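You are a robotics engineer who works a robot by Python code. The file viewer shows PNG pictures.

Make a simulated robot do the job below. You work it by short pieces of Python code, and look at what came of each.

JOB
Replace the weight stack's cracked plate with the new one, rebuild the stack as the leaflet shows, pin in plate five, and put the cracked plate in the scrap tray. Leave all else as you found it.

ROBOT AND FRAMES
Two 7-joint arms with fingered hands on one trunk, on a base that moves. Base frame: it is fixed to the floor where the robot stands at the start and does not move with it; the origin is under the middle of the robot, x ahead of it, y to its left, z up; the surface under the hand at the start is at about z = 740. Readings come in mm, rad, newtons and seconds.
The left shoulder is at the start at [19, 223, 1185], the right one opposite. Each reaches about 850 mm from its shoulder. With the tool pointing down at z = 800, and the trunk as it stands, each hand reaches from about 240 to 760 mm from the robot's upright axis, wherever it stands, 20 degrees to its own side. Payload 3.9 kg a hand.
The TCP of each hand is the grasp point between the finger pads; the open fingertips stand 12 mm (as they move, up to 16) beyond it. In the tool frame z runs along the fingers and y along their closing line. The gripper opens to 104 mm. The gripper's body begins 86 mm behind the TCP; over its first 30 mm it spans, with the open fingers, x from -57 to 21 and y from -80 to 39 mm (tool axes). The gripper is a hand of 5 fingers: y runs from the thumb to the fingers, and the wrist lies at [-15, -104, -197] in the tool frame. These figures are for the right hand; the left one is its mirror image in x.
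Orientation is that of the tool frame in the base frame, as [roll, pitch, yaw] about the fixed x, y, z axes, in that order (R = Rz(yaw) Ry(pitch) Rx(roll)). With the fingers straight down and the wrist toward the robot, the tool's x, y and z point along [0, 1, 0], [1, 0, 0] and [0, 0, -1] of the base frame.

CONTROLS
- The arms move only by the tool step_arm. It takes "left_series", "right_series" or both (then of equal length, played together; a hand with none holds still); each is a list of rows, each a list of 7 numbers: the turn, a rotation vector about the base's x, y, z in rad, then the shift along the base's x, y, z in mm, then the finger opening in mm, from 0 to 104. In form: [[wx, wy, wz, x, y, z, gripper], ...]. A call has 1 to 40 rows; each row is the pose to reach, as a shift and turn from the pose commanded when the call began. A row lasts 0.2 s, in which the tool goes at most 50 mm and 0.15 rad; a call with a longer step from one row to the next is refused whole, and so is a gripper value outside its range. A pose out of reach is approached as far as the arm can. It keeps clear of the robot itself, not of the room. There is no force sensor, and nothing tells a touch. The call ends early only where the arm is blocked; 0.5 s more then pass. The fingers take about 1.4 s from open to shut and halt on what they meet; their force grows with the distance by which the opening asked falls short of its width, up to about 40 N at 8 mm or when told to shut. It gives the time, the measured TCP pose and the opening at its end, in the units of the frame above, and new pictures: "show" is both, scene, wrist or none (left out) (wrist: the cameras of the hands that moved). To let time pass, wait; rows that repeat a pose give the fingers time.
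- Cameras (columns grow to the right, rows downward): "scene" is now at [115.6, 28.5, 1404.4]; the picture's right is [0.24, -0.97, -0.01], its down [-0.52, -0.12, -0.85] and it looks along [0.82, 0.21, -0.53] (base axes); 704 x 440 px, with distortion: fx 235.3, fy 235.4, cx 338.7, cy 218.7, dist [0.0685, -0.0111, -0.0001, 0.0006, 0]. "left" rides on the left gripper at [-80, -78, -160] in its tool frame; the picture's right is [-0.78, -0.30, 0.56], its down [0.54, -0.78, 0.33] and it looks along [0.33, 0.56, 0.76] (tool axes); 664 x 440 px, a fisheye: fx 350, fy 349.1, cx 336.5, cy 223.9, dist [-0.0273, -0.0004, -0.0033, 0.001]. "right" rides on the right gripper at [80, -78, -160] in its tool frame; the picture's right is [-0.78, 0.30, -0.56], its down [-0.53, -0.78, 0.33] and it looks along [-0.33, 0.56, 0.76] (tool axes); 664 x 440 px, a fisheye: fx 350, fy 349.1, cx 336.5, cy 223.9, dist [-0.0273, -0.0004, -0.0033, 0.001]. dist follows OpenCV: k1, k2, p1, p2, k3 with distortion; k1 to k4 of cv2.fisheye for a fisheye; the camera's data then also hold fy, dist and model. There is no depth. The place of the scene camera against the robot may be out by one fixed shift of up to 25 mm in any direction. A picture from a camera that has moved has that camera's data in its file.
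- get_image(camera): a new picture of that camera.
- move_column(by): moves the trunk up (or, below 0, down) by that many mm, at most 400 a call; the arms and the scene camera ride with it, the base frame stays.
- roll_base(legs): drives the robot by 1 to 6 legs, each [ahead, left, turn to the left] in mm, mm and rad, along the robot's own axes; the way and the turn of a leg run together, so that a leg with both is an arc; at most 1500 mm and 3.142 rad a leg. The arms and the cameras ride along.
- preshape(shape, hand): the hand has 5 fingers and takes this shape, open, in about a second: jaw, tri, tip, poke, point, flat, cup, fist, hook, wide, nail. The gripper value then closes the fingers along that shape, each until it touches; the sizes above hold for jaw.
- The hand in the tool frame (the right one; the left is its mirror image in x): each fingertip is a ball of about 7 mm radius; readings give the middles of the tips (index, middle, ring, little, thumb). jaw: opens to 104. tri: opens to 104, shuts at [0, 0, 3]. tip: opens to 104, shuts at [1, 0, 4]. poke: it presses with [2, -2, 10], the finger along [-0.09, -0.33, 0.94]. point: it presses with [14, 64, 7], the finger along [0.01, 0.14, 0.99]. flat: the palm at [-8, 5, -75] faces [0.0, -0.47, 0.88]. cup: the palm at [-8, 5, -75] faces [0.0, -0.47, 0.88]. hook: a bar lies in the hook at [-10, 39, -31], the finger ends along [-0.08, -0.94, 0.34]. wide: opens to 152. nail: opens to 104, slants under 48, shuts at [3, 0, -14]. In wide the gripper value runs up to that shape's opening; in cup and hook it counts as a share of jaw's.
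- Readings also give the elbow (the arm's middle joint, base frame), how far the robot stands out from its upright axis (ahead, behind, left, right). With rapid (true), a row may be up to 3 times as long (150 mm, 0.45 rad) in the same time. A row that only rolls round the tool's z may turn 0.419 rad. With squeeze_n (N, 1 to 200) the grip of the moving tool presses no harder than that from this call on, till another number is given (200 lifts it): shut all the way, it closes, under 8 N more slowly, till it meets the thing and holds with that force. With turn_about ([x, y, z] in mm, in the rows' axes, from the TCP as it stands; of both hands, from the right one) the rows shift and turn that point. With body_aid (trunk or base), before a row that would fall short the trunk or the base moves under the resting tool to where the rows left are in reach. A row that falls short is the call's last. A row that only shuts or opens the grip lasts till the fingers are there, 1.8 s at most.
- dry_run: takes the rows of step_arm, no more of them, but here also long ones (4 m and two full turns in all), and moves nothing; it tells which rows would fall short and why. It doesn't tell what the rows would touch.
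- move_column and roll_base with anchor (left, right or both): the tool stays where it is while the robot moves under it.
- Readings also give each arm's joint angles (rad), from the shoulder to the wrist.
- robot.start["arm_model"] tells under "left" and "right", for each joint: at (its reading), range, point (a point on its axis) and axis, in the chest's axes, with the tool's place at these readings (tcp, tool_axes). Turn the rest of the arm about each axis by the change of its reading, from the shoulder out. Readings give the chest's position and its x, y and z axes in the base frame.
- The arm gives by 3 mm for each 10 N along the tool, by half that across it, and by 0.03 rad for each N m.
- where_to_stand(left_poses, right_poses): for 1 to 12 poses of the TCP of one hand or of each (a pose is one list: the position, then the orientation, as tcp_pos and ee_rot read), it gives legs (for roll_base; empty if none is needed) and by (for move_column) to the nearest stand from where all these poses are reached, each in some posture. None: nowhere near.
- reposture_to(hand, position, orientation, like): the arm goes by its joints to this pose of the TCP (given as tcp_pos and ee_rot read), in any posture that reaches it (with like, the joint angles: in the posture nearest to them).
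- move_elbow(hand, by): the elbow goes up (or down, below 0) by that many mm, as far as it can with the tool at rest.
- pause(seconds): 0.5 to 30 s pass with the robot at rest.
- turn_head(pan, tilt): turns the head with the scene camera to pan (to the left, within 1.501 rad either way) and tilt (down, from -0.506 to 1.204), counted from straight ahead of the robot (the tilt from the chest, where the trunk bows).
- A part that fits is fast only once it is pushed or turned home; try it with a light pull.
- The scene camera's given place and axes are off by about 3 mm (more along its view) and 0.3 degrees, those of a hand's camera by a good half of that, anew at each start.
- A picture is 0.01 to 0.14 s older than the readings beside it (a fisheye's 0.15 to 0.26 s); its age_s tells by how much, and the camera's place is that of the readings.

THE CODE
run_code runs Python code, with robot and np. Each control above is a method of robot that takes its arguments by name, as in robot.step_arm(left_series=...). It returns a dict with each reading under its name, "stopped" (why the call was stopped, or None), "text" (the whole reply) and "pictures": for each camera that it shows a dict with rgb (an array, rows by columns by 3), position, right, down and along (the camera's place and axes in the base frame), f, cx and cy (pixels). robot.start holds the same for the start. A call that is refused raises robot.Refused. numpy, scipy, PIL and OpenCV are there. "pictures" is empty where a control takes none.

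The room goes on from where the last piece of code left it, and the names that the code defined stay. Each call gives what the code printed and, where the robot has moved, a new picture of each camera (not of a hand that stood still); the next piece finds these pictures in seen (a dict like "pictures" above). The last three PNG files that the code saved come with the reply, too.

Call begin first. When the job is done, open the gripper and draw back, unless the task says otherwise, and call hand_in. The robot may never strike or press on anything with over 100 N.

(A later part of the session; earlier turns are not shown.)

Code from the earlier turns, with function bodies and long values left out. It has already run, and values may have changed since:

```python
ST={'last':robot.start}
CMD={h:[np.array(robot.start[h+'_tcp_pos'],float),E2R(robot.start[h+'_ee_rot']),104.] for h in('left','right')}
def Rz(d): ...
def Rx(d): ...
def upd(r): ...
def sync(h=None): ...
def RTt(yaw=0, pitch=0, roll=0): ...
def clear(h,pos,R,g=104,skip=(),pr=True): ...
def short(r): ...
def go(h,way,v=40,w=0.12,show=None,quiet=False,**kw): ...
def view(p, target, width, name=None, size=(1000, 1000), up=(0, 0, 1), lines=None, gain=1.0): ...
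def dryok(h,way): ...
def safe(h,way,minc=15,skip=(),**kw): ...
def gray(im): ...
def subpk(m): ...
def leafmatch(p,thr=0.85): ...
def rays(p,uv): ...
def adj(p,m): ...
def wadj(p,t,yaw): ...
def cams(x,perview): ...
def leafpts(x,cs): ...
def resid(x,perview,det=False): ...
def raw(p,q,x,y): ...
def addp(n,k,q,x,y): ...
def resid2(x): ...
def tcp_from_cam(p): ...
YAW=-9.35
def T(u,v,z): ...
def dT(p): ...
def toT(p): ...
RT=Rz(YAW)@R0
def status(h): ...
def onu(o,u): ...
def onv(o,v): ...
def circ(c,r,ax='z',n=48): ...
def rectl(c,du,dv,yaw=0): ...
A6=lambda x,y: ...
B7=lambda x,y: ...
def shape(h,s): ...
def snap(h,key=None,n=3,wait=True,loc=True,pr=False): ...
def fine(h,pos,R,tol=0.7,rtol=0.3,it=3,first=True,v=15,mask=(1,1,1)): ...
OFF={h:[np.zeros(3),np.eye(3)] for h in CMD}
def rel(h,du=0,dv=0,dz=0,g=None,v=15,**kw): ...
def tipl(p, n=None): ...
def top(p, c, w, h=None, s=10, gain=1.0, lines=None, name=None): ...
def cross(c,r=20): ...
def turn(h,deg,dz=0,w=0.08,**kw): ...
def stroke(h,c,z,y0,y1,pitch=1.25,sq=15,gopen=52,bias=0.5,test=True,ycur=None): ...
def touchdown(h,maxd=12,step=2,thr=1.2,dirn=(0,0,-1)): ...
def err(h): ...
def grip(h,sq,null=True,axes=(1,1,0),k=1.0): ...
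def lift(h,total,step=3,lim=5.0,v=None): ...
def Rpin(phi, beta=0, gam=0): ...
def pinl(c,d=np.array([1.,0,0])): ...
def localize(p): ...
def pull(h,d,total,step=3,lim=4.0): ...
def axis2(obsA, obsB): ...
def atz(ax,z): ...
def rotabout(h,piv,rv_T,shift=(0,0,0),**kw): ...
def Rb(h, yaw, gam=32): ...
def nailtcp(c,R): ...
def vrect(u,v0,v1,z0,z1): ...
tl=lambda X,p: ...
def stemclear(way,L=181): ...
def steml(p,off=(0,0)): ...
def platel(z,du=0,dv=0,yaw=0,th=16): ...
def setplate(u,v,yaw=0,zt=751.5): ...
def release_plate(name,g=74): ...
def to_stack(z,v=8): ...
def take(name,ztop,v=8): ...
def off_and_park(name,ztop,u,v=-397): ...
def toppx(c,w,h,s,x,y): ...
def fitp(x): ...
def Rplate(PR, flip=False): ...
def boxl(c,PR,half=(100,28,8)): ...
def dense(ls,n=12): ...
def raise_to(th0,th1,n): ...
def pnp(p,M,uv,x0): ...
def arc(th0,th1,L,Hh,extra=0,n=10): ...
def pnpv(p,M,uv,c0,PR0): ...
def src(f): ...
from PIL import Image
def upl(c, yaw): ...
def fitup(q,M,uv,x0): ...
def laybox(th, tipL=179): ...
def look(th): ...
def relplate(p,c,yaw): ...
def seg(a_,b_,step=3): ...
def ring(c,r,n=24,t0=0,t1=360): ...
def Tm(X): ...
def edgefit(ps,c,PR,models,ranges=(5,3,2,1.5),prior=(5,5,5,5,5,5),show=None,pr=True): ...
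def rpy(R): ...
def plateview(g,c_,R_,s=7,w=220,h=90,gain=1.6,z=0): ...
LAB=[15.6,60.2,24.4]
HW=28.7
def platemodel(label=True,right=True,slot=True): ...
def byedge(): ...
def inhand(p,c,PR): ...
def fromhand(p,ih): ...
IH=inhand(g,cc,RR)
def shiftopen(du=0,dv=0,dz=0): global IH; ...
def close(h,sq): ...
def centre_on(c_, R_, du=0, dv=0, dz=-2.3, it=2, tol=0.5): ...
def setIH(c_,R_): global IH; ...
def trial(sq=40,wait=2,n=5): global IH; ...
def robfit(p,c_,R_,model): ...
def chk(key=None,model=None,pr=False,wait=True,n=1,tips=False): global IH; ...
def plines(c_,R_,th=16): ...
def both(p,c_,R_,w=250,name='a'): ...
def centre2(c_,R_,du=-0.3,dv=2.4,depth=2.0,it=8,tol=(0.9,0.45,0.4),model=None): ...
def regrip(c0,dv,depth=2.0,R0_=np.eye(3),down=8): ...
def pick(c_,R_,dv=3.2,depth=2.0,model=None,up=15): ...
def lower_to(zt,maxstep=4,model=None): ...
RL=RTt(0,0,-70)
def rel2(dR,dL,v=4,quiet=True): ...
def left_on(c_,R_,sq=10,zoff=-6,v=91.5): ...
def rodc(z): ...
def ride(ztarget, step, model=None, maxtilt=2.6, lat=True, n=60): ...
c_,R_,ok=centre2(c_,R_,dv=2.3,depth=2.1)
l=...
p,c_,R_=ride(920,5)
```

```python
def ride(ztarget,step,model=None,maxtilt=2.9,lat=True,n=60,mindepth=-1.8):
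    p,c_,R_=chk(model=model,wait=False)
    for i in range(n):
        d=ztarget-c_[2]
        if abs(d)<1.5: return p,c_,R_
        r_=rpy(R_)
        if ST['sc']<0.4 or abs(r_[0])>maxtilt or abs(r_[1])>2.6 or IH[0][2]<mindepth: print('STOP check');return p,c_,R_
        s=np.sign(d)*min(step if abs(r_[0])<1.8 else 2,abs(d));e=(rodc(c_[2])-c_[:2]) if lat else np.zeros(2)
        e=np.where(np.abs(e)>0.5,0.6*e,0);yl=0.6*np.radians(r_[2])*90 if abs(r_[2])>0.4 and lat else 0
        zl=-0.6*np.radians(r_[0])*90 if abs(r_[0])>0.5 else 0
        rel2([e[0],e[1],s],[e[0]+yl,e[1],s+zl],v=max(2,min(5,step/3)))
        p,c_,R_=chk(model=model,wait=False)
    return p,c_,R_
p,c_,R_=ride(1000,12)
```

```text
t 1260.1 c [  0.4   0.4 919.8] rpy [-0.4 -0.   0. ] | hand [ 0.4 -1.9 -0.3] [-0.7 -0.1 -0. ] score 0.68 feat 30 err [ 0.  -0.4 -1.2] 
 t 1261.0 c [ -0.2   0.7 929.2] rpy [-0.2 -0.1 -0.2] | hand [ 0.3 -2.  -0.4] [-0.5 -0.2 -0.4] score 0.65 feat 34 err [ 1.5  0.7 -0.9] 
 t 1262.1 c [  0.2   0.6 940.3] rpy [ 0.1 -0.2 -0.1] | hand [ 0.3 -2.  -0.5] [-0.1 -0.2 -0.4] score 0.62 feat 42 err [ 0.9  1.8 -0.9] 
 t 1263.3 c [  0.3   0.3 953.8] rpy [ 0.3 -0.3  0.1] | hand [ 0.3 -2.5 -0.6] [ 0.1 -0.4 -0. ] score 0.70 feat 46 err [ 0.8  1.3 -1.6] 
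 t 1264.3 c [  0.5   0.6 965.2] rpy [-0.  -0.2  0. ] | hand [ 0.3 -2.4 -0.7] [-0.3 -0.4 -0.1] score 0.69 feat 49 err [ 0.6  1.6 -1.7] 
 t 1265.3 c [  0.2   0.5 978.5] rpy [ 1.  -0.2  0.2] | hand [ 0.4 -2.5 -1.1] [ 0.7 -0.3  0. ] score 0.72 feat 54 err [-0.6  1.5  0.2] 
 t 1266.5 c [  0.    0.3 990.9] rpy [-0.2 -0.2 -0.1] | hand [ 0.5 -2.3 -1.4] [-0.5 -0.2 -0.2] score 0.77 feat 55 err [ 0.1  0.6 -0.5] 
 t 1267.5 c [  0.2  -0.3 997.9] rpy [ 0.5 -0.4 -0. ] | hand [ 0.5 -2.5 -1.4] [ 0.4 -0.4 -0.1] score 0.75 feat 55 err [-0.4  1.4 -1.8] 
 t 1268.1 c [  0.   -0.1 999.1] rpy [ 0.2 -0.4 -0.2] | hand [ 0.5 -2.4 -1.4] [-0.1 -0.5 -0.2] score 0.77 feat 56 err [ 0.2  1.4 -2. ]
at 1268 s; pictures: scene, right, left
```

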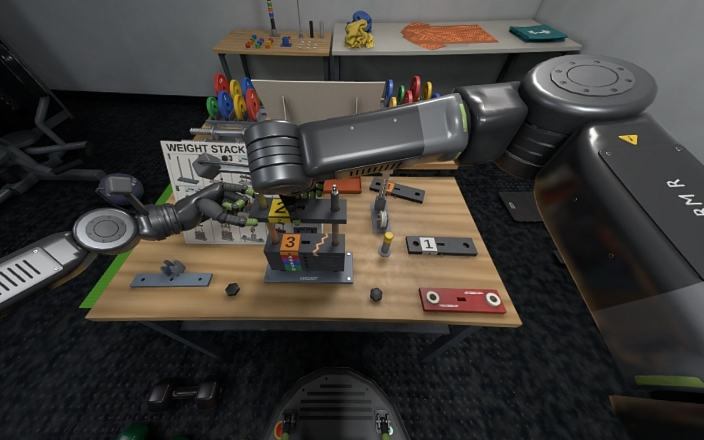

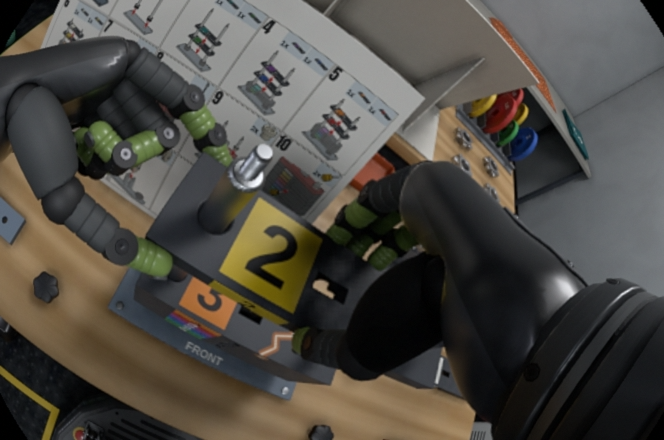

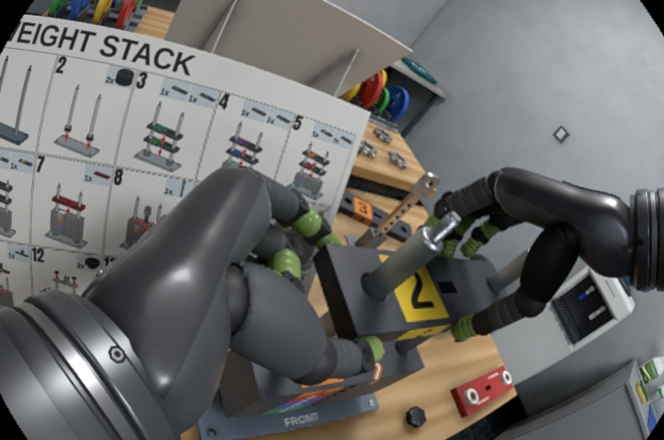

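```python
go('left',[(None,None,0)],squeeze_n=20,quiet=True)
p,c_,R_=ride(893,16,mindepth=-4)
print(np.array(ST['last']['left_fingertips'])[[0,4]])
```

```text
t 1268.6 c [   0.1    0.  1000.1] rpy [ 0.4 -0.4 -0.2] | hand [ 0.5 -2.4 -1.5] [ 0.1 -0.4 -0.2] score 0.79 feat 56 err [ 0.2  1.5 -2.1] 
 t 1269.8 c [  0.    0.2 986. ] rpy [ 1.2 -0.1 -0. ] | hand [ 0.5 -2.4 -1.5] [ 0.9 -0.3 -0.1] score 0.74 feat 52 err [ 1.1  0.2 -1.6] 
 t 1270.9 c [  0.3   0.5 969.7] rpy [-0.3 -0.2  0.1] | hand [ 0.4 -1.9 -1.8] [-0.4 -0.2  0.1] score 0.71 feat 52 err [ 0.1  0.4 -0.8] 
 t 1272.1 c [  0.1   0.6 952.8] rpy [-0.3 -0.3  0.4] | hand [ 0.3 -1.9 -1.9] [-0.5 -0.4  0.4] score 0.66 feat 46 err [-0.4 -0.  -1.2] 
 t 1273.4 c [ -0.2  -0.4 937. ] rpy [-0.6 -0.2  0.4] | hand [ 0.3 -2.1 -2.1] [-0.7 -0.2  0.5] score 0.62 feat 37 err [0.  0.2 0.7] 
 t 1274.7 c [  0.4  -0.3 921. ] rpy [-0.9 -0.3  0. ] | hand [ 0.3 -1.9 -2.2] [-1.1 -0.3 -0.1] score 0.70 feat 33 err [0.6 1.4 0.1] 
 t 1276.0 c [ -0.   -0.6 904.2] rpy [ 0.3 -0.5  0.2] | hand [ 0.3 -1.8 -2.2] [ 0.  -0.5 -0. ] score 0.74 feat 30 err [ 0.5  0.3 -1.6] 
 t 1277.1 c [  0.4   0.  892.4] rpy [ 0.8 -0.3  0.1] | hand [ 0.1 -1.7 -2.3] [ 0.4 -0.5 -0.1] score 0.69 feat 29 err [-0.4 -0.3 -0.8] 
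[[  0.4  32.4   4.2]
 [ -0.8 -34.    3.1]]
at 1277 s; pictures: scene, right, left
```

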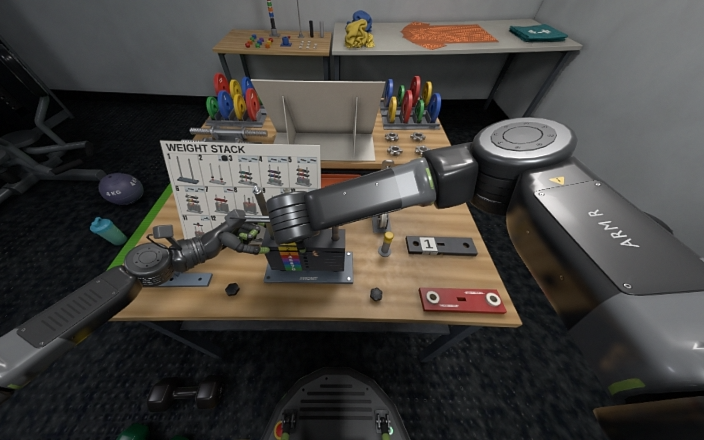

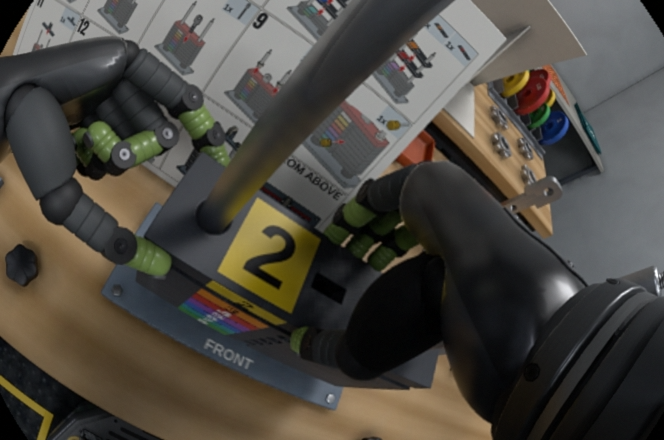

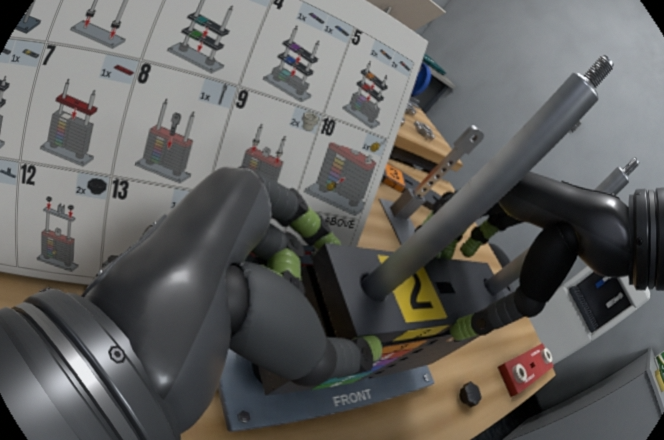

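```python
rel2([0,0,-7],[0,0,-6],v=2);p,c_,R_=chk()
assert c_[2]<888
go('left',[(None,None,74)],quiet=True);go('right',[(None,None,74)],quiet=True)
rel('left',0,25,10,v=12,quiet=True)
safe('right',[(T(0,3,1115),RT),(T(-10,-150,1115),RT)],v=35,minc=5)
shape('right','tip');go('right',[(None,None,74)],quiet=True)
for rho in (30,35):
    RR_=RTt(0,0,rho);RL_=RTt(0,0,-rho);print(rho,(Rz(-YAW)@RR_)[:,2])
    for h,R,s in (('right',RR_,-1),('left',RL_,1)):
        way=[(T(0,s*130,1000),R),(T(0,s*88,884),R),(T(0,s*88,1100),R),(T(-105,s*88+5,1100),R),(T(-105,s*88+5,752),R)]
        print(h,end=' ');dryok(h,way)
        for w_ in way[1:]: clear(h,w_[0],R,60)
```

```text
t 1278.9 c [  0.7   0.1 887.4] rpy [-0.1 -0.3  0.1] | hand [ 0.4 -1.8 -2.3] [-0.3 -0.4 -0.1] score 0.71 feat 29 err [-0.7 -0.3  1. ] 
min clear 11 at [ -0.12   0.5  902.74]
clear {'plates': (11, 1), 'rodL': (40, 14), 'rodR': (15, 11)}
every row is in reach
right t 1286.1 T [  -9.64 -152.55 1117.  ] err [ 0.36 -2.55  2.  ] rot [0.23 0.03 0.25] g 72.3 q [ 1.89  0.59 -1.47  2.1   1.27 -1.64  1.49]
30 [-0.    0.5  -0.87]
right every row is in reach
clear {'plates': (0, 0), 'rodR': (20, 0)}
clear {'rodR': (32, 1)}
clear {'rodR': (57, 1)}
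clear {'table': (-11, 2), 'base': (10, 1), 'plates': (18, 7), 'rodR': (40, 7), 'knobR': (20, 8)}
left left hand would fall short: row 4, 5 (row 4: joint 4 at its end (1 is at the shoulder); short by 4.0 mm and 0.0 rad; another posture of the arm reaches the last pose; with body_aid the robot looks for a place from which the rows are in reach)
clear {'plates': (0, 1), 'rodL': (20, 0)}
clear {'rodL': (32, 1)}
clear {'rodL': (59, 1)}
clear {'table': (-11, 2), 'base': (10, 1), 'plates': (19, 7), 'rodL': (43, 7), 'knobL': (19, 8)}
35 [-0.    0.57 -0.82]
right right hand would fall short: row 5 (row 5: joint 4 at its end (1 is at the shoulder); short by 346.0 mm and 0.0 rad; another posture of the arm reaches the last pose; with body_aid the robot looks for a place from which the rows are in reach)
clear {'plates': (0, 4), 'rodR': (20, 0)}
clear {'rodR': (31, 1)}
clear {'rodR': (57, 1)}
clear {'table': (-13, 2), 'base': (10, 1), 'plates': (18, 7), 'rodR': (41, 7), 'knobR': (16, 8)}
left left hand would fall short: row 5 (row 5: joint 4 at its end (1 is at the shoulder); short by 349.0 mm and 0.0 rad; another posture of the arm reaches the last pose; with body_aid the robot looks for a place from which the rows are in reach)
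clear {'plates': (0, 0), 'rodL': (20, 0)}
clear {'rodL': (31, 1)}
clear {'rodL': (58, 1)}
clear {'table': (-13, 2), 'base': (10, 1), 'plates': (20, 7), 'rodL': (44, 7), 'knobL': (15, 8)}
at 1289 s; pictures: scene, right, left
```

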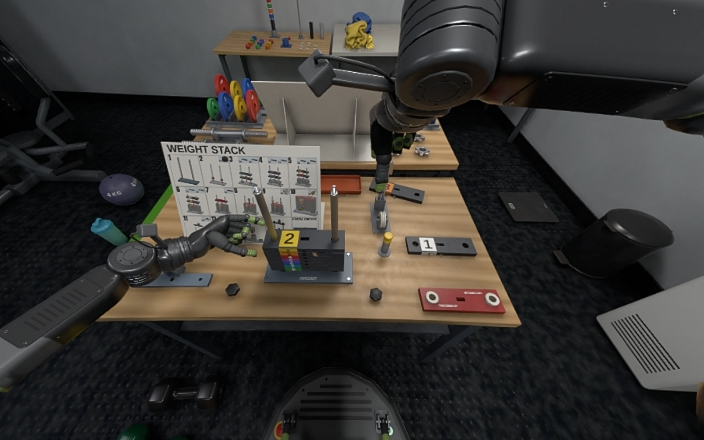

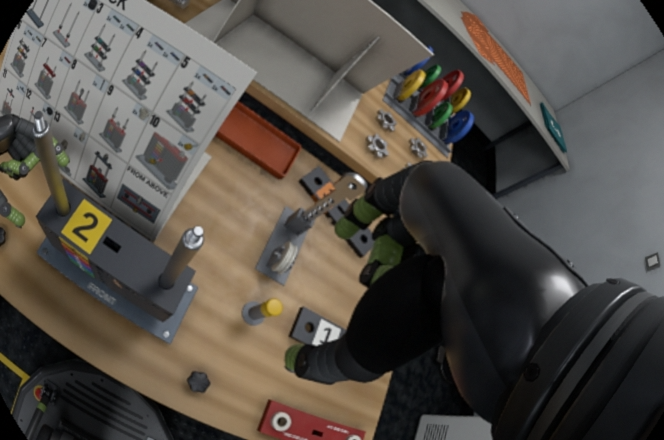

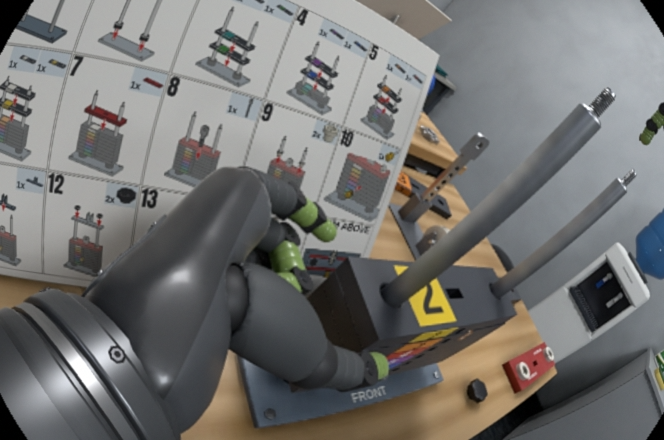

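```python
def handpts(h,pos,R,g=104):
    s=1 if h=='right' else -1
    o=g/2+7;sh=ST['last'][h+'_shape']
    sp=[(6,o,3,9),(-11,o,4,9),(-28,o,0,9),(-43,o,-19,9),(0,-o,2,9),(0,-o/2-25,-40,14),(0,-55,-80,20),(6,o/2+28,-35,12),(-43,o/2+25,-50,12),(8,35,-75,16),(-42,35,-80,16),(-15,-30,-110,42),(-15,-65,-150,42),(-15,-104,-197,45),(80,-78,-165,30),(50,-100,-190,25)]
    if sh=='tip': sp[:4]=[(0,o,4,8),(-10,20,-32,10),(-27,22,-38,10),(-43,22,-48,9)]
    if sh=='tri': sp[:4]=[(8,o,4,8),(-8,o,4,8),(-27,22,-38,10),(-43,22,-48,9)]
    a=np.array(sp,float);a[:,0]*=s
    return np.array(pos)+a[:,:3]@R.T,a[:,3]
def roll(legs):
    r=upd(robot.roll_base(legs=legs));print(r['stopped'],r['robot x, y, heading'],toT(np.r_[r['robot x, y, heading'][:2],0]));sync();return r
RHO=33;RE={'right':RTt(0,0,RHO),'left':RTt(0,0,-RHO)};SG={'right':-1,'left':1}
safe('left',[(T(0,170,930),None),(T(0,170,960),RE['left'])],v=25,minc=3)
safe('right',[(T(0,-170,1020),RE['right'])],v=25,minc=10)
roll([[-75,20,0]])
for h in ('right','left'):
    R=RE[h];s=SG[h]
    way=[(T(0,s*140,950),R),(T(0,s*88,884),R),(T(0,s*88,1100),R),(T(-70,s*88+5,1100),R),(T(-105,s*88+5,1000),R),(T(-105,s*88+5,752),R)]
    print(h,end=' ');dryok(h,way)
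    for w_ in way[1:]: clear(h,w_[0],R,60)
```

```text
min clear 22 at [  0.3  126.41 899.82]
clear {'plates': (22, 0), 'rodL': (46, 0)}
every row is in reach
left t 1290.7 T [ -0.85 171.38 961.5 ] err [-0.85  1.38  1.5 ] rot [-0.06  0.32  0.16] g 75.7 q [ 0.53  1.31 -0.62  2.09  1.31 -0.77  0.85]
min clear 72 at [  -7.5  -155.   1091.25]
clear {}
every row is in reach
right t 1292.3 T [   1.   -169.75 1019.2 ] err [ 1.    0.25 -0.8 ] rot [0.   0.08 0.13] g 75.7 q [ 1.46  1.02 -1.47  2.25  0.95 -0.95  1.61]
None [135.3, 226.8, -0.147] [-506.07  -63.72    0.  ]
right every row is in reach
clear {'plates': (0, 4), 'rodR': (20, 4)}
clear {'rodR': (35, 0)}
clear {'rodR': (32, 0)}
clear {'rodR': (40, 7)}
clear {'table': (1, 0), 'base': (11, 0), 'plates': (18, 7), 'rodR': (40, 7), 'knobR': (18, 8)}
left every row is in reach
clear {'plates': (0, 4), 'rodL': (20, 4)}
clear {'rodL': (35, 0)}
clear {'rodL': (33, 0)}
clear {'rodL': (44, 7)}
clear {'table': (1, 0), 'base': (11, 0), 'plates': (19, 7), 'rodL': (44, 7), 'knobL': (17, 8)}
at 1294 s; pictures: scene, right, left
```

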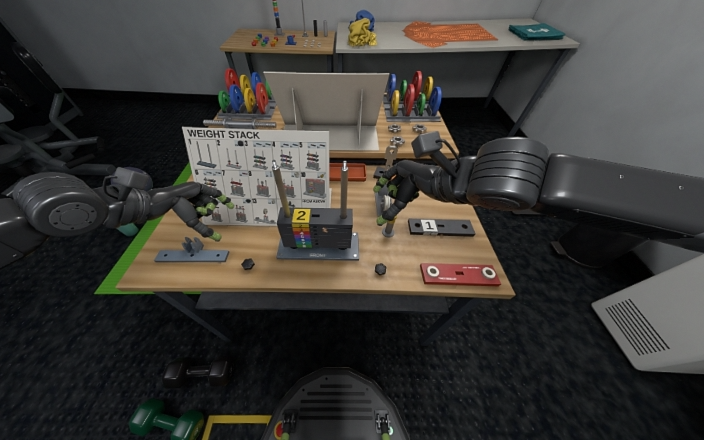

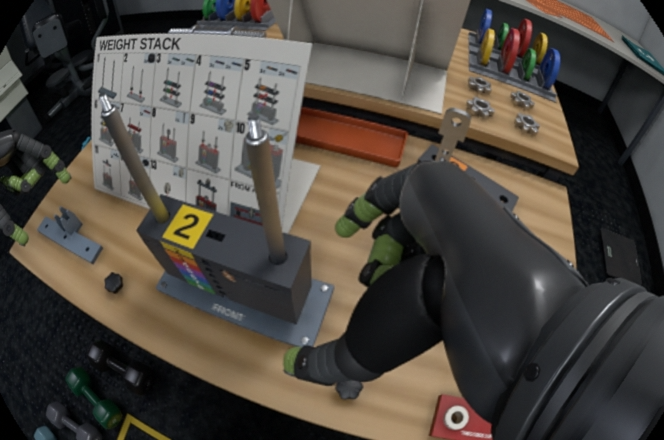

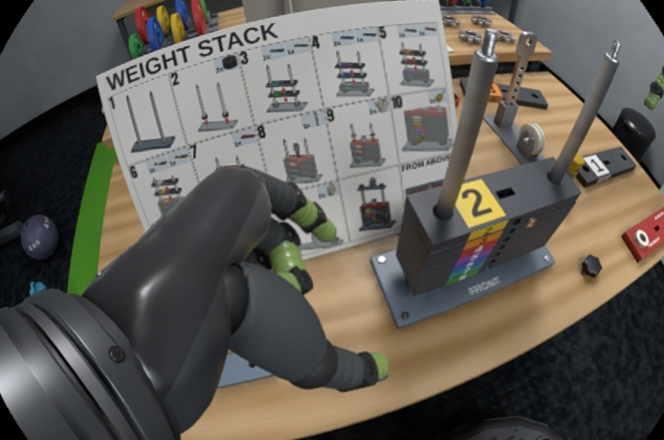

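```python
def endpose(h,c_,R_,depth=3.8,vv=88,out=0,up=0):
    return T(*(np.array(c_)+R_@np.array([0.3,SG[h]*(vv+out),-depth+up]))),Rz(YAW)@R_@Rz(-YAW)@RE[h]
def ends_approach(c_,R_,depth=3.8,vv=88,minc=2,skip=()):
    for h in ('right','left'):
        pos,R=endpose(h,c_,R_,depth,vv,out=28,up=45);pos2,_=endpose(h,c_,R_,depth,vv,out=8,up=14)
        safe(h,[(pos,R,74),(pos2,R,74,12)],v=25,minc=minc,skip=skip,quiet=True)
        OFF[h]=[np.zeros(3),np.eye(3)];fine(h,pos2,R,it=1,first=False)
def ends_in(c_,R_,depth=3.8,vv=88):
    for h in ('right','left'):
        pos,R=endpose(h,c_,R_,depth,vv);fine(h,pos,R,v=5,it=4,tol=0.7,rtol=0.5)
def pair(c_,R_,name='a',w=250,tips=True,ps=None):
    ps=ps or (snap('left',n=1),snap('right',n=1,wait=False))
    Image.fromarray(np.hstack([view(q,T(*c_),w,gain=1.6,size=(950,750),lines=plines(c_,R_)+(tipl(q) if tips else []))['out'] for q in ps])).save(name+'.png');return ps
c_=np.array([0.5,0.2,887.3]);R_=np.eye(3)
ends_approach(c_,R_);ends_in(c_,R_);ps=pair(c_,R_)
```

```text
min clear 9 at [  0.8 -95.8 897.5]
clear {'plates': (9, 4), 'rodR': (28, 4)}
every row is in reach
 fine right feat 62 err [-0.04 -0.6  -2.34] rot [-0.12 -0.1   0.13]
 fine right feat 50 err [ 0.47 -0.69  0.05] rot [-0.1  -0.12  0.12]
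min clear 9 at [  0.8  96.2 897.5]
clear {'plates': (9, 4), 'rodL': (28, 4)}
every row is in reach
 fine left feat 98 err [ 2.42  1.24 -1.29] rot [ 0.   -0.04  0.3 ]
 fine left feat 96 err [1.12 0.52 1.2 ] rot [-0.04  0.01 -0.18]
 fine right feat 49 err [ 1.16  0.62 -0.05] rot [-0.06 -0.15  0.13]
 fine right feat 54 err [-0.7   0.14 -0.08] rot [0.41 0.5  0.11]
 fine right feat 50 err [ 1.74 -0.72  0.83] rot [-0.1   0.02 -0.39]
 fine right feat 51 err [ 0.11 -0.08 -1.11] rot [-0.15  0.1   0.16]
 fine right feat 46 err [-0.26 -0.16 -0.03] rot [ 0.39 -0.38  0.13]
 fine left feat 90 err [ 0.23 -0.37 -0.25] rot [-0.04  0.02 -0.2 ]
at 1310 s; pictures: scene, right, left, a.png
```

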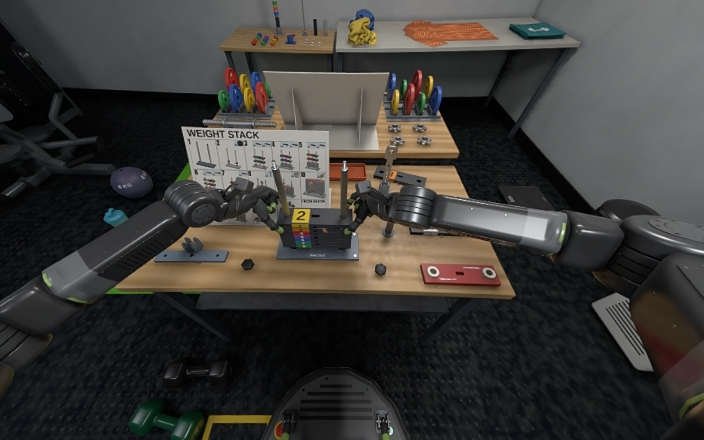

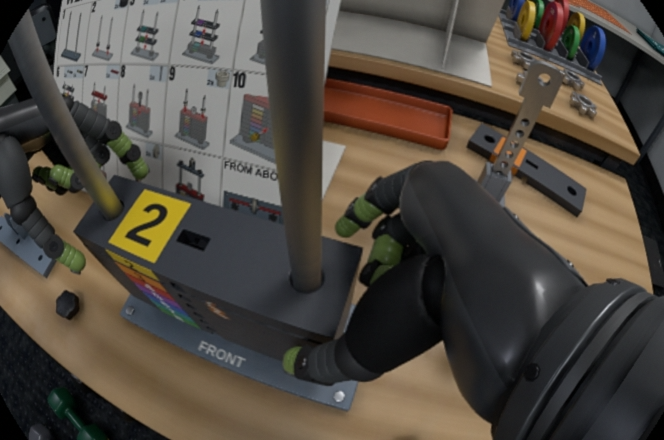

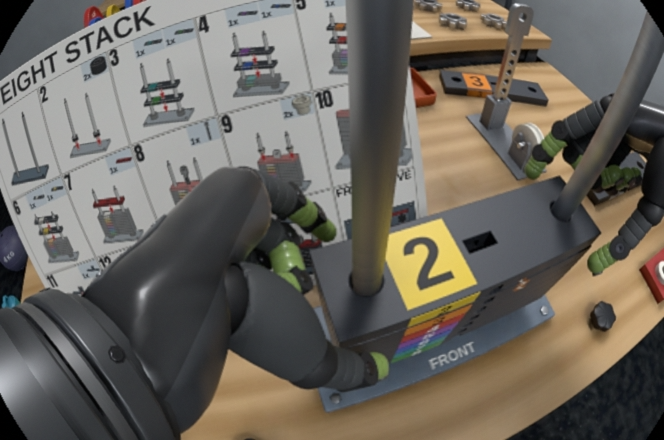

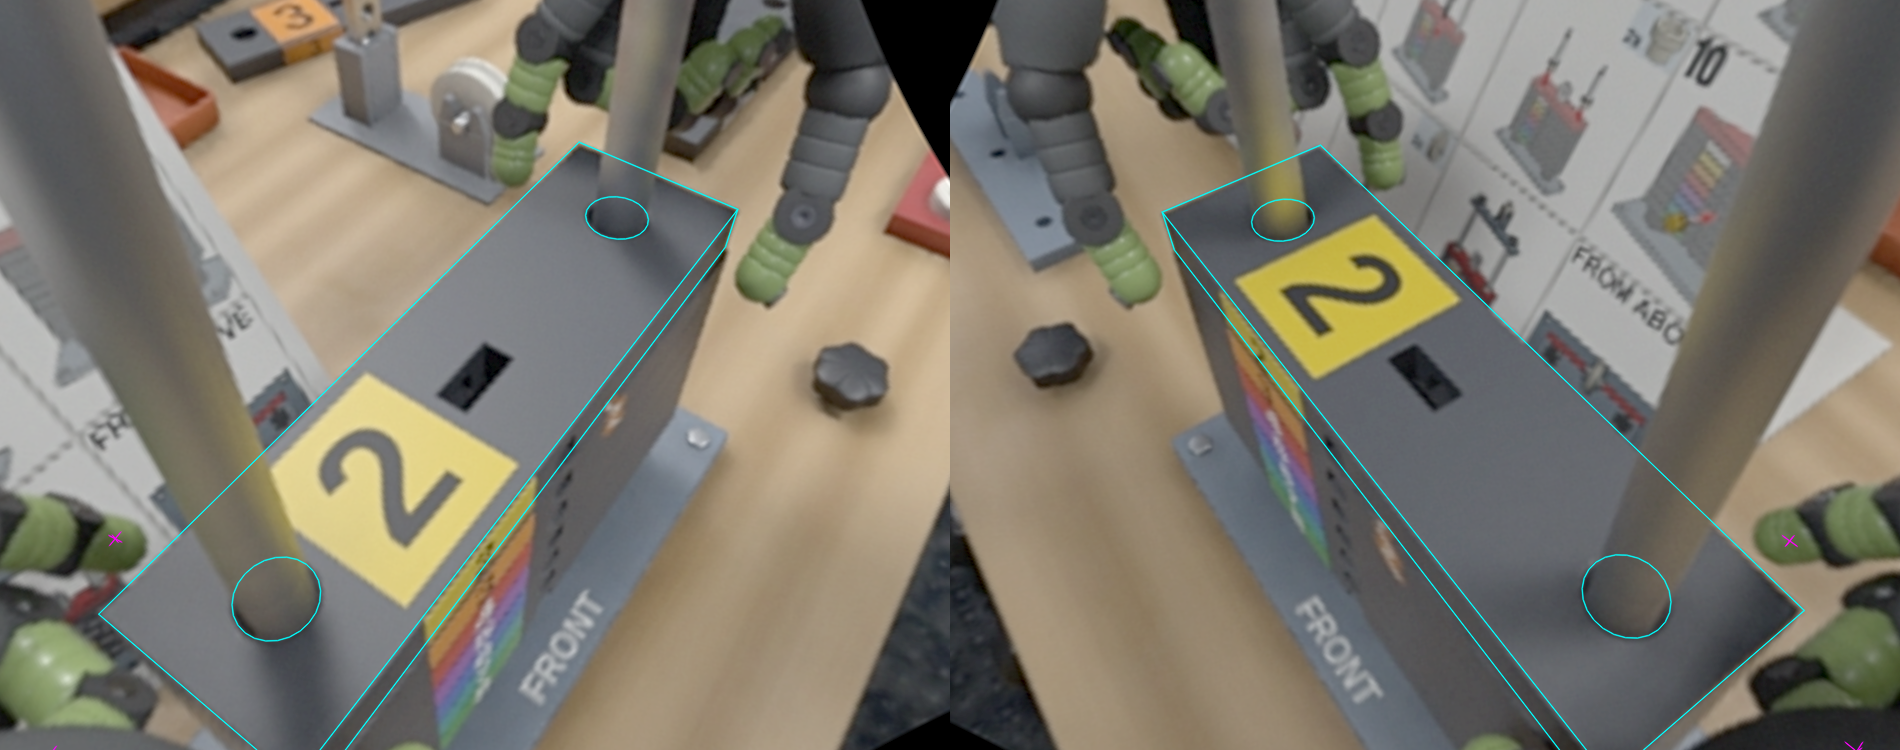

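```python
def model2(label=True,hw=None,bottom=True,th=16,hole=9.6,slot=(4.8,10.8)):
    w=hw or HW
    S=[seg((-w+2,100,0),(w-2,100,0)),seg((-w+2,-100,0),(w-2,-100,0)),seg((w,74,0),(w,-74,0),4),seg((w,94,0),(w,98,0),2),seg((-w,74,0),(-w,-74,0),4)]
    if hole: S+=[ring((0,75,0),hole,16),ring((0,-75,0),hole,16)]
    if bottom: S+=[seg((-w,72,-th),(-w,8,-th),5),seg((-w,-72,-th),(-w,-8,-th),5)]
    if slot: S+=[seg((s*slot[0],-slot[1]+2,0),(s*slot[0],slot[1]-2,0)) for s in(1,-1)]+[seg((-3,s*slot[1],0),(3,s*slot[1],0),2) for s in(1,-1)]
    if label:
        a0,a1,b=LAB;S+=[seg((-b+2,a0,0),(b-2,a0,0)),seg((-b+2,a1,0),(b-2,a1,0)),seg((-b,a0+2,0),(-b,a1-2,0)),seg((b,a0+2,0),(b,a1-2,0))]
    return np.vstack([s[0] for s in S]),np.vstack([s[1] for s in S]),np.concatenate([[i]*len(s[0]) for i,s in enumerate(S)])
PM2=model2();MODEL=[PM2];IH2={}
def set2(c_,R_):
    for h in ('right','left'):
        p=snap(h,n=1,wait=(h=='right'));IH2[h]=inhand(p,np.array(c_,float),R_)
def chk2(wait=False,pr=True,hands=('right','left'),guess=None):
    ps={h:snap(h,n=1,wait=wait and i==0) for i,h in enumerate(hands)};out={};M=MODEL[0]
    g=[fromhand(ps[h],IH2[h]) for h in hands]
    if guess is None:
        if len(hands)==2:
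            # ends follow their own hands
            e=[g[i][0]+g[i][1]@[0,SG[h]*86,0] for i,h in enumerate(hands)];y=(e[1]-e[0])*(1 if hands[0]=='right' else -1);y/=np.linalg.norm(y)
            x=g[0][1][:,0]+g[1][1][:,0];x-=y*(x@y);x/=np.linalg.norm(x);guess=((e[0]+e[1])/2,np.c_[x,y,np.cross(x,y)])
        else: guess=g[0]
    for h in hands:
        sc,cc,RR=robfit(ps[h],guess[0],guess[1],M);out[h]=(sc,cc,RR)
        if sc>0.35: IH2[h]=inhand(ps[h],cc,RR)
    b=max(out.values(),key=lambda o:o[0])
    cc,RR=edgefit([ps[h] for h in hands],b[1],b[2],[M]*len(hands),ranges=(3,2,1.5),pr=False)
    tip={}
    for h in hands:
        tp,tR=tcp_from_cam(ps[h]);tip[h]=out[h][2].T@(toT(tp)-out[h][1])
    ST['tip']=tip;ST['sc']=min(o[0] for o in out.values());ST['ps']=ps;ST['out']=out
    if pr: print(' t',ST['last']['clock'],'c',cc.round(1),'rpy',rpy(RR).round(1),'|',*[f"{h[0]} {tip[h].round(1)} s{out[h][0]:.2f} f{ps[h]['nf']} e{err(h)[0].round(1)}" for h in hands])
    return cc,RR
def close2(sq=26):
    e0={h:err(h) for h in SG}
    for h in SG: CMD[h][2]=0
    upd(robot.step_arm(left_series=[[0.]*7],right_series=[[0.]*7],squeeze_n=sq));w=1e9
    for i in range(8):
        upd(robot.pause(seconds=0.5));w2=np.array([ST['last'][h+'_grip_width'] for h in SG])
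        if np.abs(w2-w).max()<1.0: break
        w=w2
    for h in SG: ST['e0'+h]=e0[h];print(' closed',h,ST['last'][h+'_grip_width'],'defl',err(h)[0]-e0[h][0],np.array(ST['last'][h+'_fingertips'])[[0,4]].tolist())
def open2(g=74):
    for h in SG: CMD[h][2]=g
    upd(robot.step_arm(left_series=[[0.]*6+[g]],right_series=[[0.]*6+[g]]));upd(robot.pause(seconds=0.5))
def ride2(ztarget,step,maxtilt=2.9,lat=True,n=60,uv=None,mind=0.5):
    c_,R_=chk2()
    for i in range(n):
        d=ztarget-c_[2];r_=rpy(R_)
        if ST['sc']<0.35 or abs(r_[0])>maxtilt or abs(r_[1])>3 or max(t[2] for t in ST['tip'].values())>mind or max(abs(t[1]) for t in ST['tip'].values())>95: print('STOP check');return c_,R_,False
        if any(abs(err(h)[0][2]-ST['e0'+h][0][2])>7 for h in SG): print('STOP force');return c_,R_,False
        if abs(d)<1.5: return c_,R_,True
        s=np.sign(d)*min(step if abs(r_[0])<1.8 else 2,abs(d));e=((rodc(c_[2]) if uv is None else np.array(uv))-c_[:2]) if lat else np.zeros(2)
        e=np.where(np.abs(e)>0.5,0.6*e,0);yl=0.6*np.radians(r_[2])*86 if abs(r_[2])>0.35 and lat else 0
        zl=-0.6*np.radians(r_[0])*86 if abs(r_[0])>0.5 else 0
        rel2([e[0]-yl,e[1],s-zl],[e[0]+yl,e[1],s+zl],v=max(2,min(6,step/3)))
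        c_,R_=chk2()
    return c_,R_,False
set2(c_,R_);c_,R_=chk2()
close2(26);c_,R_=chk2()
if abs(rpy(R_)[1])<1.2 and ST['sc']>0.4: c_,R_,ok=ride2(902,4)
pair(c_,R_);
```

```text
t 1310.3 c [  0.2   0.3 887.1] rpy [-0.  -0.6  0. ] | r [  0.7 -88.   -4.8] s0.67 f46 e[ 2.1 -0.9 -1.9] l [ 1.1 88.  -2.9] s0.66 f90 e[ 1.2 -0.4 -1.9]
 closed right 45.2 defl [-0.95  0.86  0.4 ] [[-1.2, 31.6, 4.6], [-1.1, -34.1, 2.6]]
 closed left 46.1 defl [-0.31 -0.56 -0.1 ] [[1.6, 32.7, 2.9], [-0.5, -32.7, 2.7]]
 t 1313.5 c [ -0.    0.4 887.2] rpy [-0.1 -0.6 -0. ] | r [  0.4 -87.1  -4.5] s0.68 f59 e[ 1.1 -0.1 -1.5] l [ 0.7 87.6 -3. ] s0.69 f90 e[ 0.9 -0.9 -2. ]
 t 1313.5 c [ -0.    0.4 887.2] rpy [-0.1 -0.6 -0. ] | r [  0.4 -87.1  -4.5] s0.69 f59 e[ 1.1 -0.1 -1.5] l [ 0.8 87.6 -3. ] s0.67 f90 e[ 0.9 -0.9 -2. ]
 t 1314.1 c [  0.1   0.4 887.3] rpy [ 0.  -0.5  0. ] | r [  0.4 -87.   -4.3] s0.67 f59 e[ 1.1  0.3 -4.9] l [ 0.8 87.5 -2.8] s0.67 f90 e[ 0.9  0.  -4.3]
 t 1314.9 c [ -0.    0.7 890.1] rpy [-0.8 -0.5 -0.1] | r [  0.2 -86.8  -3.5] s0.72 f47 e[ 1.2  0.6 -3.4] l [ 1.  86.9 -2.4] s0.67 f89 e[ 1.6 -0.8 -3.8]
 t 1315.9 c [  0.1   0.7 896.8] rpy [-0.4 -0.4 -0. ] | r [  0.2 -87.   -3.3] s0.75 f44 e[-0.2  1.  -2.8] l [ 1.2 87.  -2.2] s0.65 f93 e[ 0.4  0.1 -5.4]
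 t 1317.0 c [ -0.3   0.2 900.6] rpy [-0.7 -0.4 -0.3] | r [  0.3 -86.8  -3.7] s0.70 f60 e[ 1.1  0.7 -1.9] l [ 1.5 86.5 -2.3] s0.72 f92 e[ 1.5 -0.8 -3.8]
at 1317 s; pictures: scene, right, left, a.png
```

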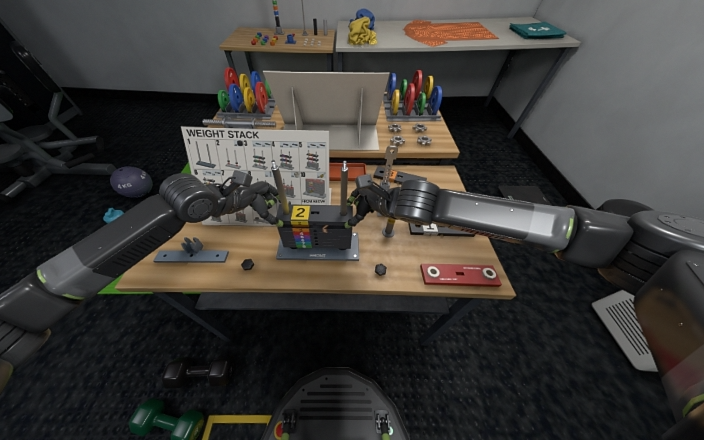

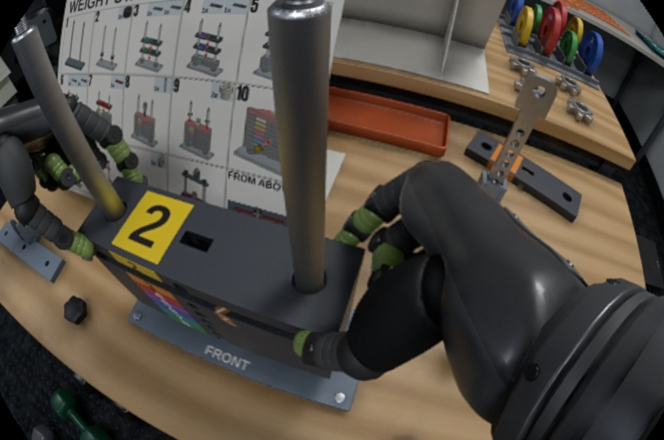

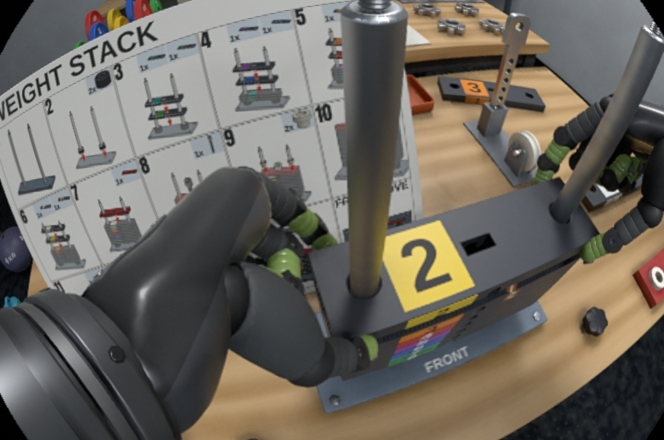

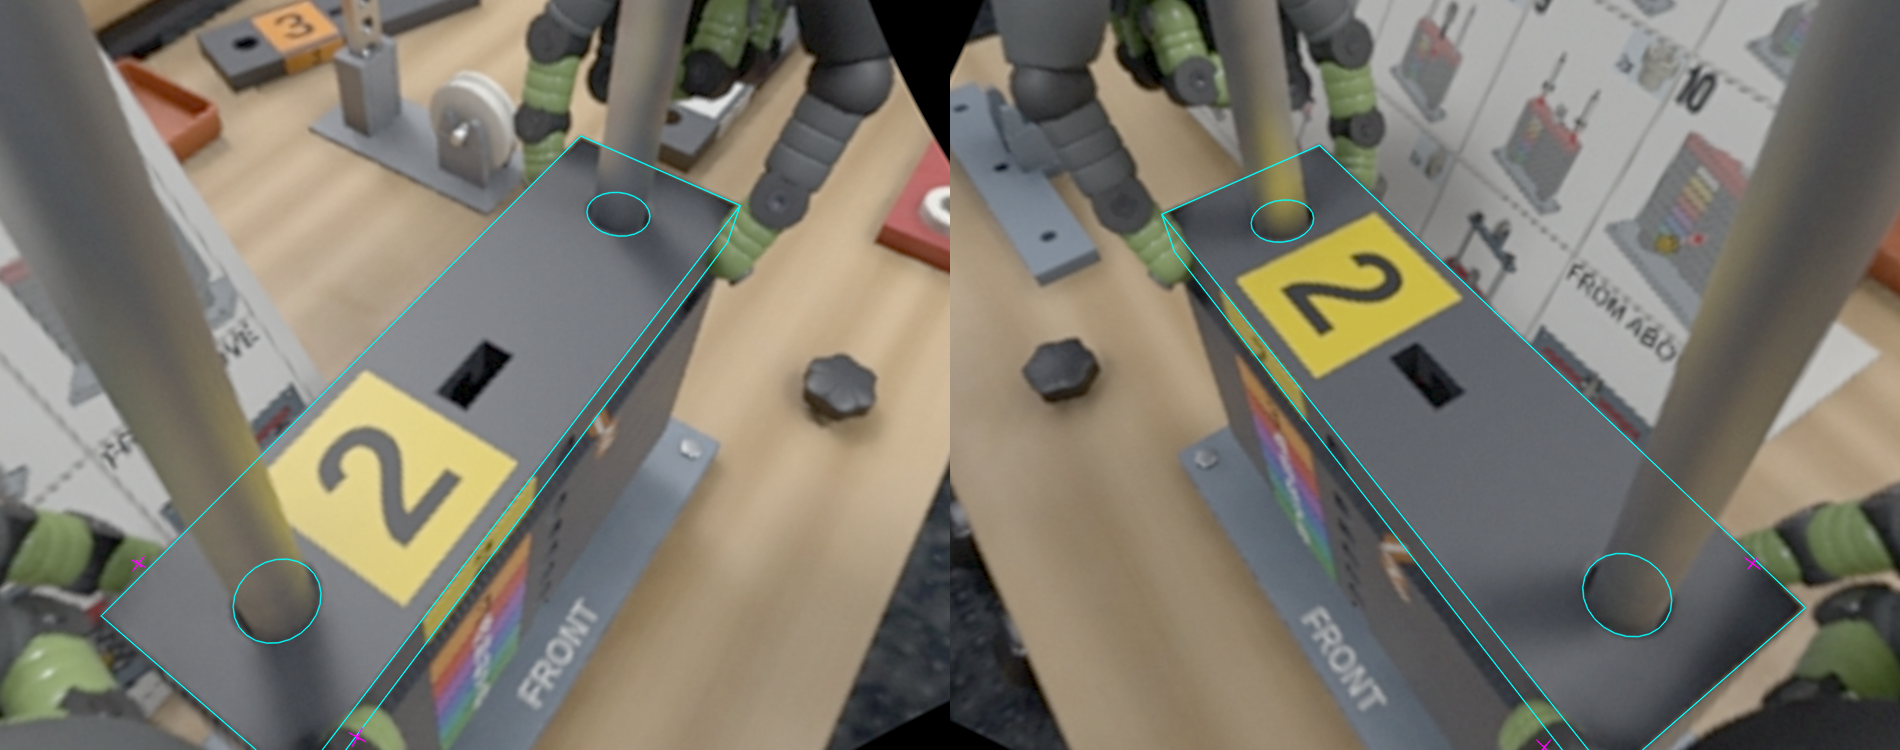

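```python
c_,R_,ok=ride2(1040,16)
if ok: c_,R_,ok=ride2(1096,14)
pair(c_,R_);
```

```text
t 1317.5 c [ -0.3   0.2 901.2] rpy [-0.5 -0.5 -0.3] | r [  0.3 -86.8  -3.7] s0.71 f62 e[ 1.1  0.7 -2.1] l [ 1.6 86.4 -2.6] s0.69 f93 e[ 1.6 -0.8 -3.5]
 t 1318.4 c [ -0.2   0.2 913.5] rpy [-0.  -0.4 -0.4] | r [  0.3 -86.9  -3.2] s0.72 f53 e[ 2.1  2.6 -4. ] l [ 1.9 86.5 -2. ] s0.66 f88 e[ 2.1  0.  -2.8]
 t 1319.6 c [ -0.2   0.6 932.9] rpy [ 0.4 -0.5 -0.2] | r [  0.4 -86.8  -3.3] s0.70 f57 e[-1.   1.9 -3.1] l [ 1.9 86.8 -1.4] s0.62 f89 e[ 2.4 -0.3 -0.5]
 t 1321.0 c [ -0.   -0.6 948.6] rpy [ 0.5 -0.6 -0.2] | r [  0.5 -86.6  -3. ] s0.76 f63 e[ 0.6  0.5 -4.3] l [ 2.3 86.4 -2.3] s0.65 f85 e[ 2.4 -0.9 -1.4]
 t 1322.2 c [ -0.1  -0.3 963.5] rpy [ 0.6 -0.5 -0.2] | r [  0.3 -86.6  -2.7] s0.73 f55 e[ 1.   1.9 -3.8] l [ 2.6 86.6 -1.8] s0.67 f81 e[ 3.2 -0.7 -0.3]
 t 1323.5 c [  0.2  -0.6 979.5] rpy [-0.1 -0.5 -0. ] | r [  0.5 -86.7  -2.7] s0.74 f61 e[ 2.1 -0.4 -3.2] l [ 2.8 86.8 -1. ] s0.68 f76 e[ 2.4 -0.7 -1.6]
 t 1324.9 c [  0.3  -0.6 995.5] rpy [ 0.  -0.5  0.1] | r [  0.8 -86.8  -2.6] s0.71 f41 e[ 0.6 -0.7 -2.1] l [ 2.7 87.  -0.5] s0.69 f68 e[ 2.9 -0.9 -0.9]
 t 1326.0 c [   0.1    0.3 1010. ] rpy [-0.5 -0.5 -0.3] | r [  0.9 -86.7  -2.9] s0.72 f56 e[ 2.3  1.3 -3.4] l [ 2.7 86.9 -0.3] s0.69 f62 e[ 3.7 -0.1 -0. ]
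 t 1327.1 c [  -0.1   -0.1 1025.7] rpy [-0.1 -0.5 -0.2] | r [  0.7 -86.8  -2.5] s0.78 f59 e[ 1.5 -0.2 -3. ] l [ 2.7 86.9 -0.3] s0.74 f56 e[ 2.2 -0.9 -1. ]
 t 1328.0 c [   0.3    0.1 1038.6] rpy [-0.3 -0.2 -0.1] | r [  0.6 -86.8  -1.8] s0.78 f53 e[ 2.3  1.  -5. ] l [ 2.5 87.   0.4] s0.75 f50 e[1.8 0.1 1.1]
 t 1328.0 c [   0.2    0.1 1038.5] rpy [-0.2 -0.4 -0.1] | r [  0.6 -86.8  -1.9] s0.78 f54 e[ 2.3  1.  -5. ] l [ 2.5 87.   0.4] s0.75 f50 e[1.8 0.1 1.1]
 t 1328.9 c [   0.2    0.6 1054.1] rpy [-0.2 -0.2 -0.1] | r [  0.9 -86.8  -2. ] s0.76 f66 e[ 1.4  0.4 -3.8] l [ 2.7 87.   0.7] s0.75 f49 e[ 2.9 -1.1 -1.2]
STOP check
at 1329 s; pictures: scene, right, left, a.png
```

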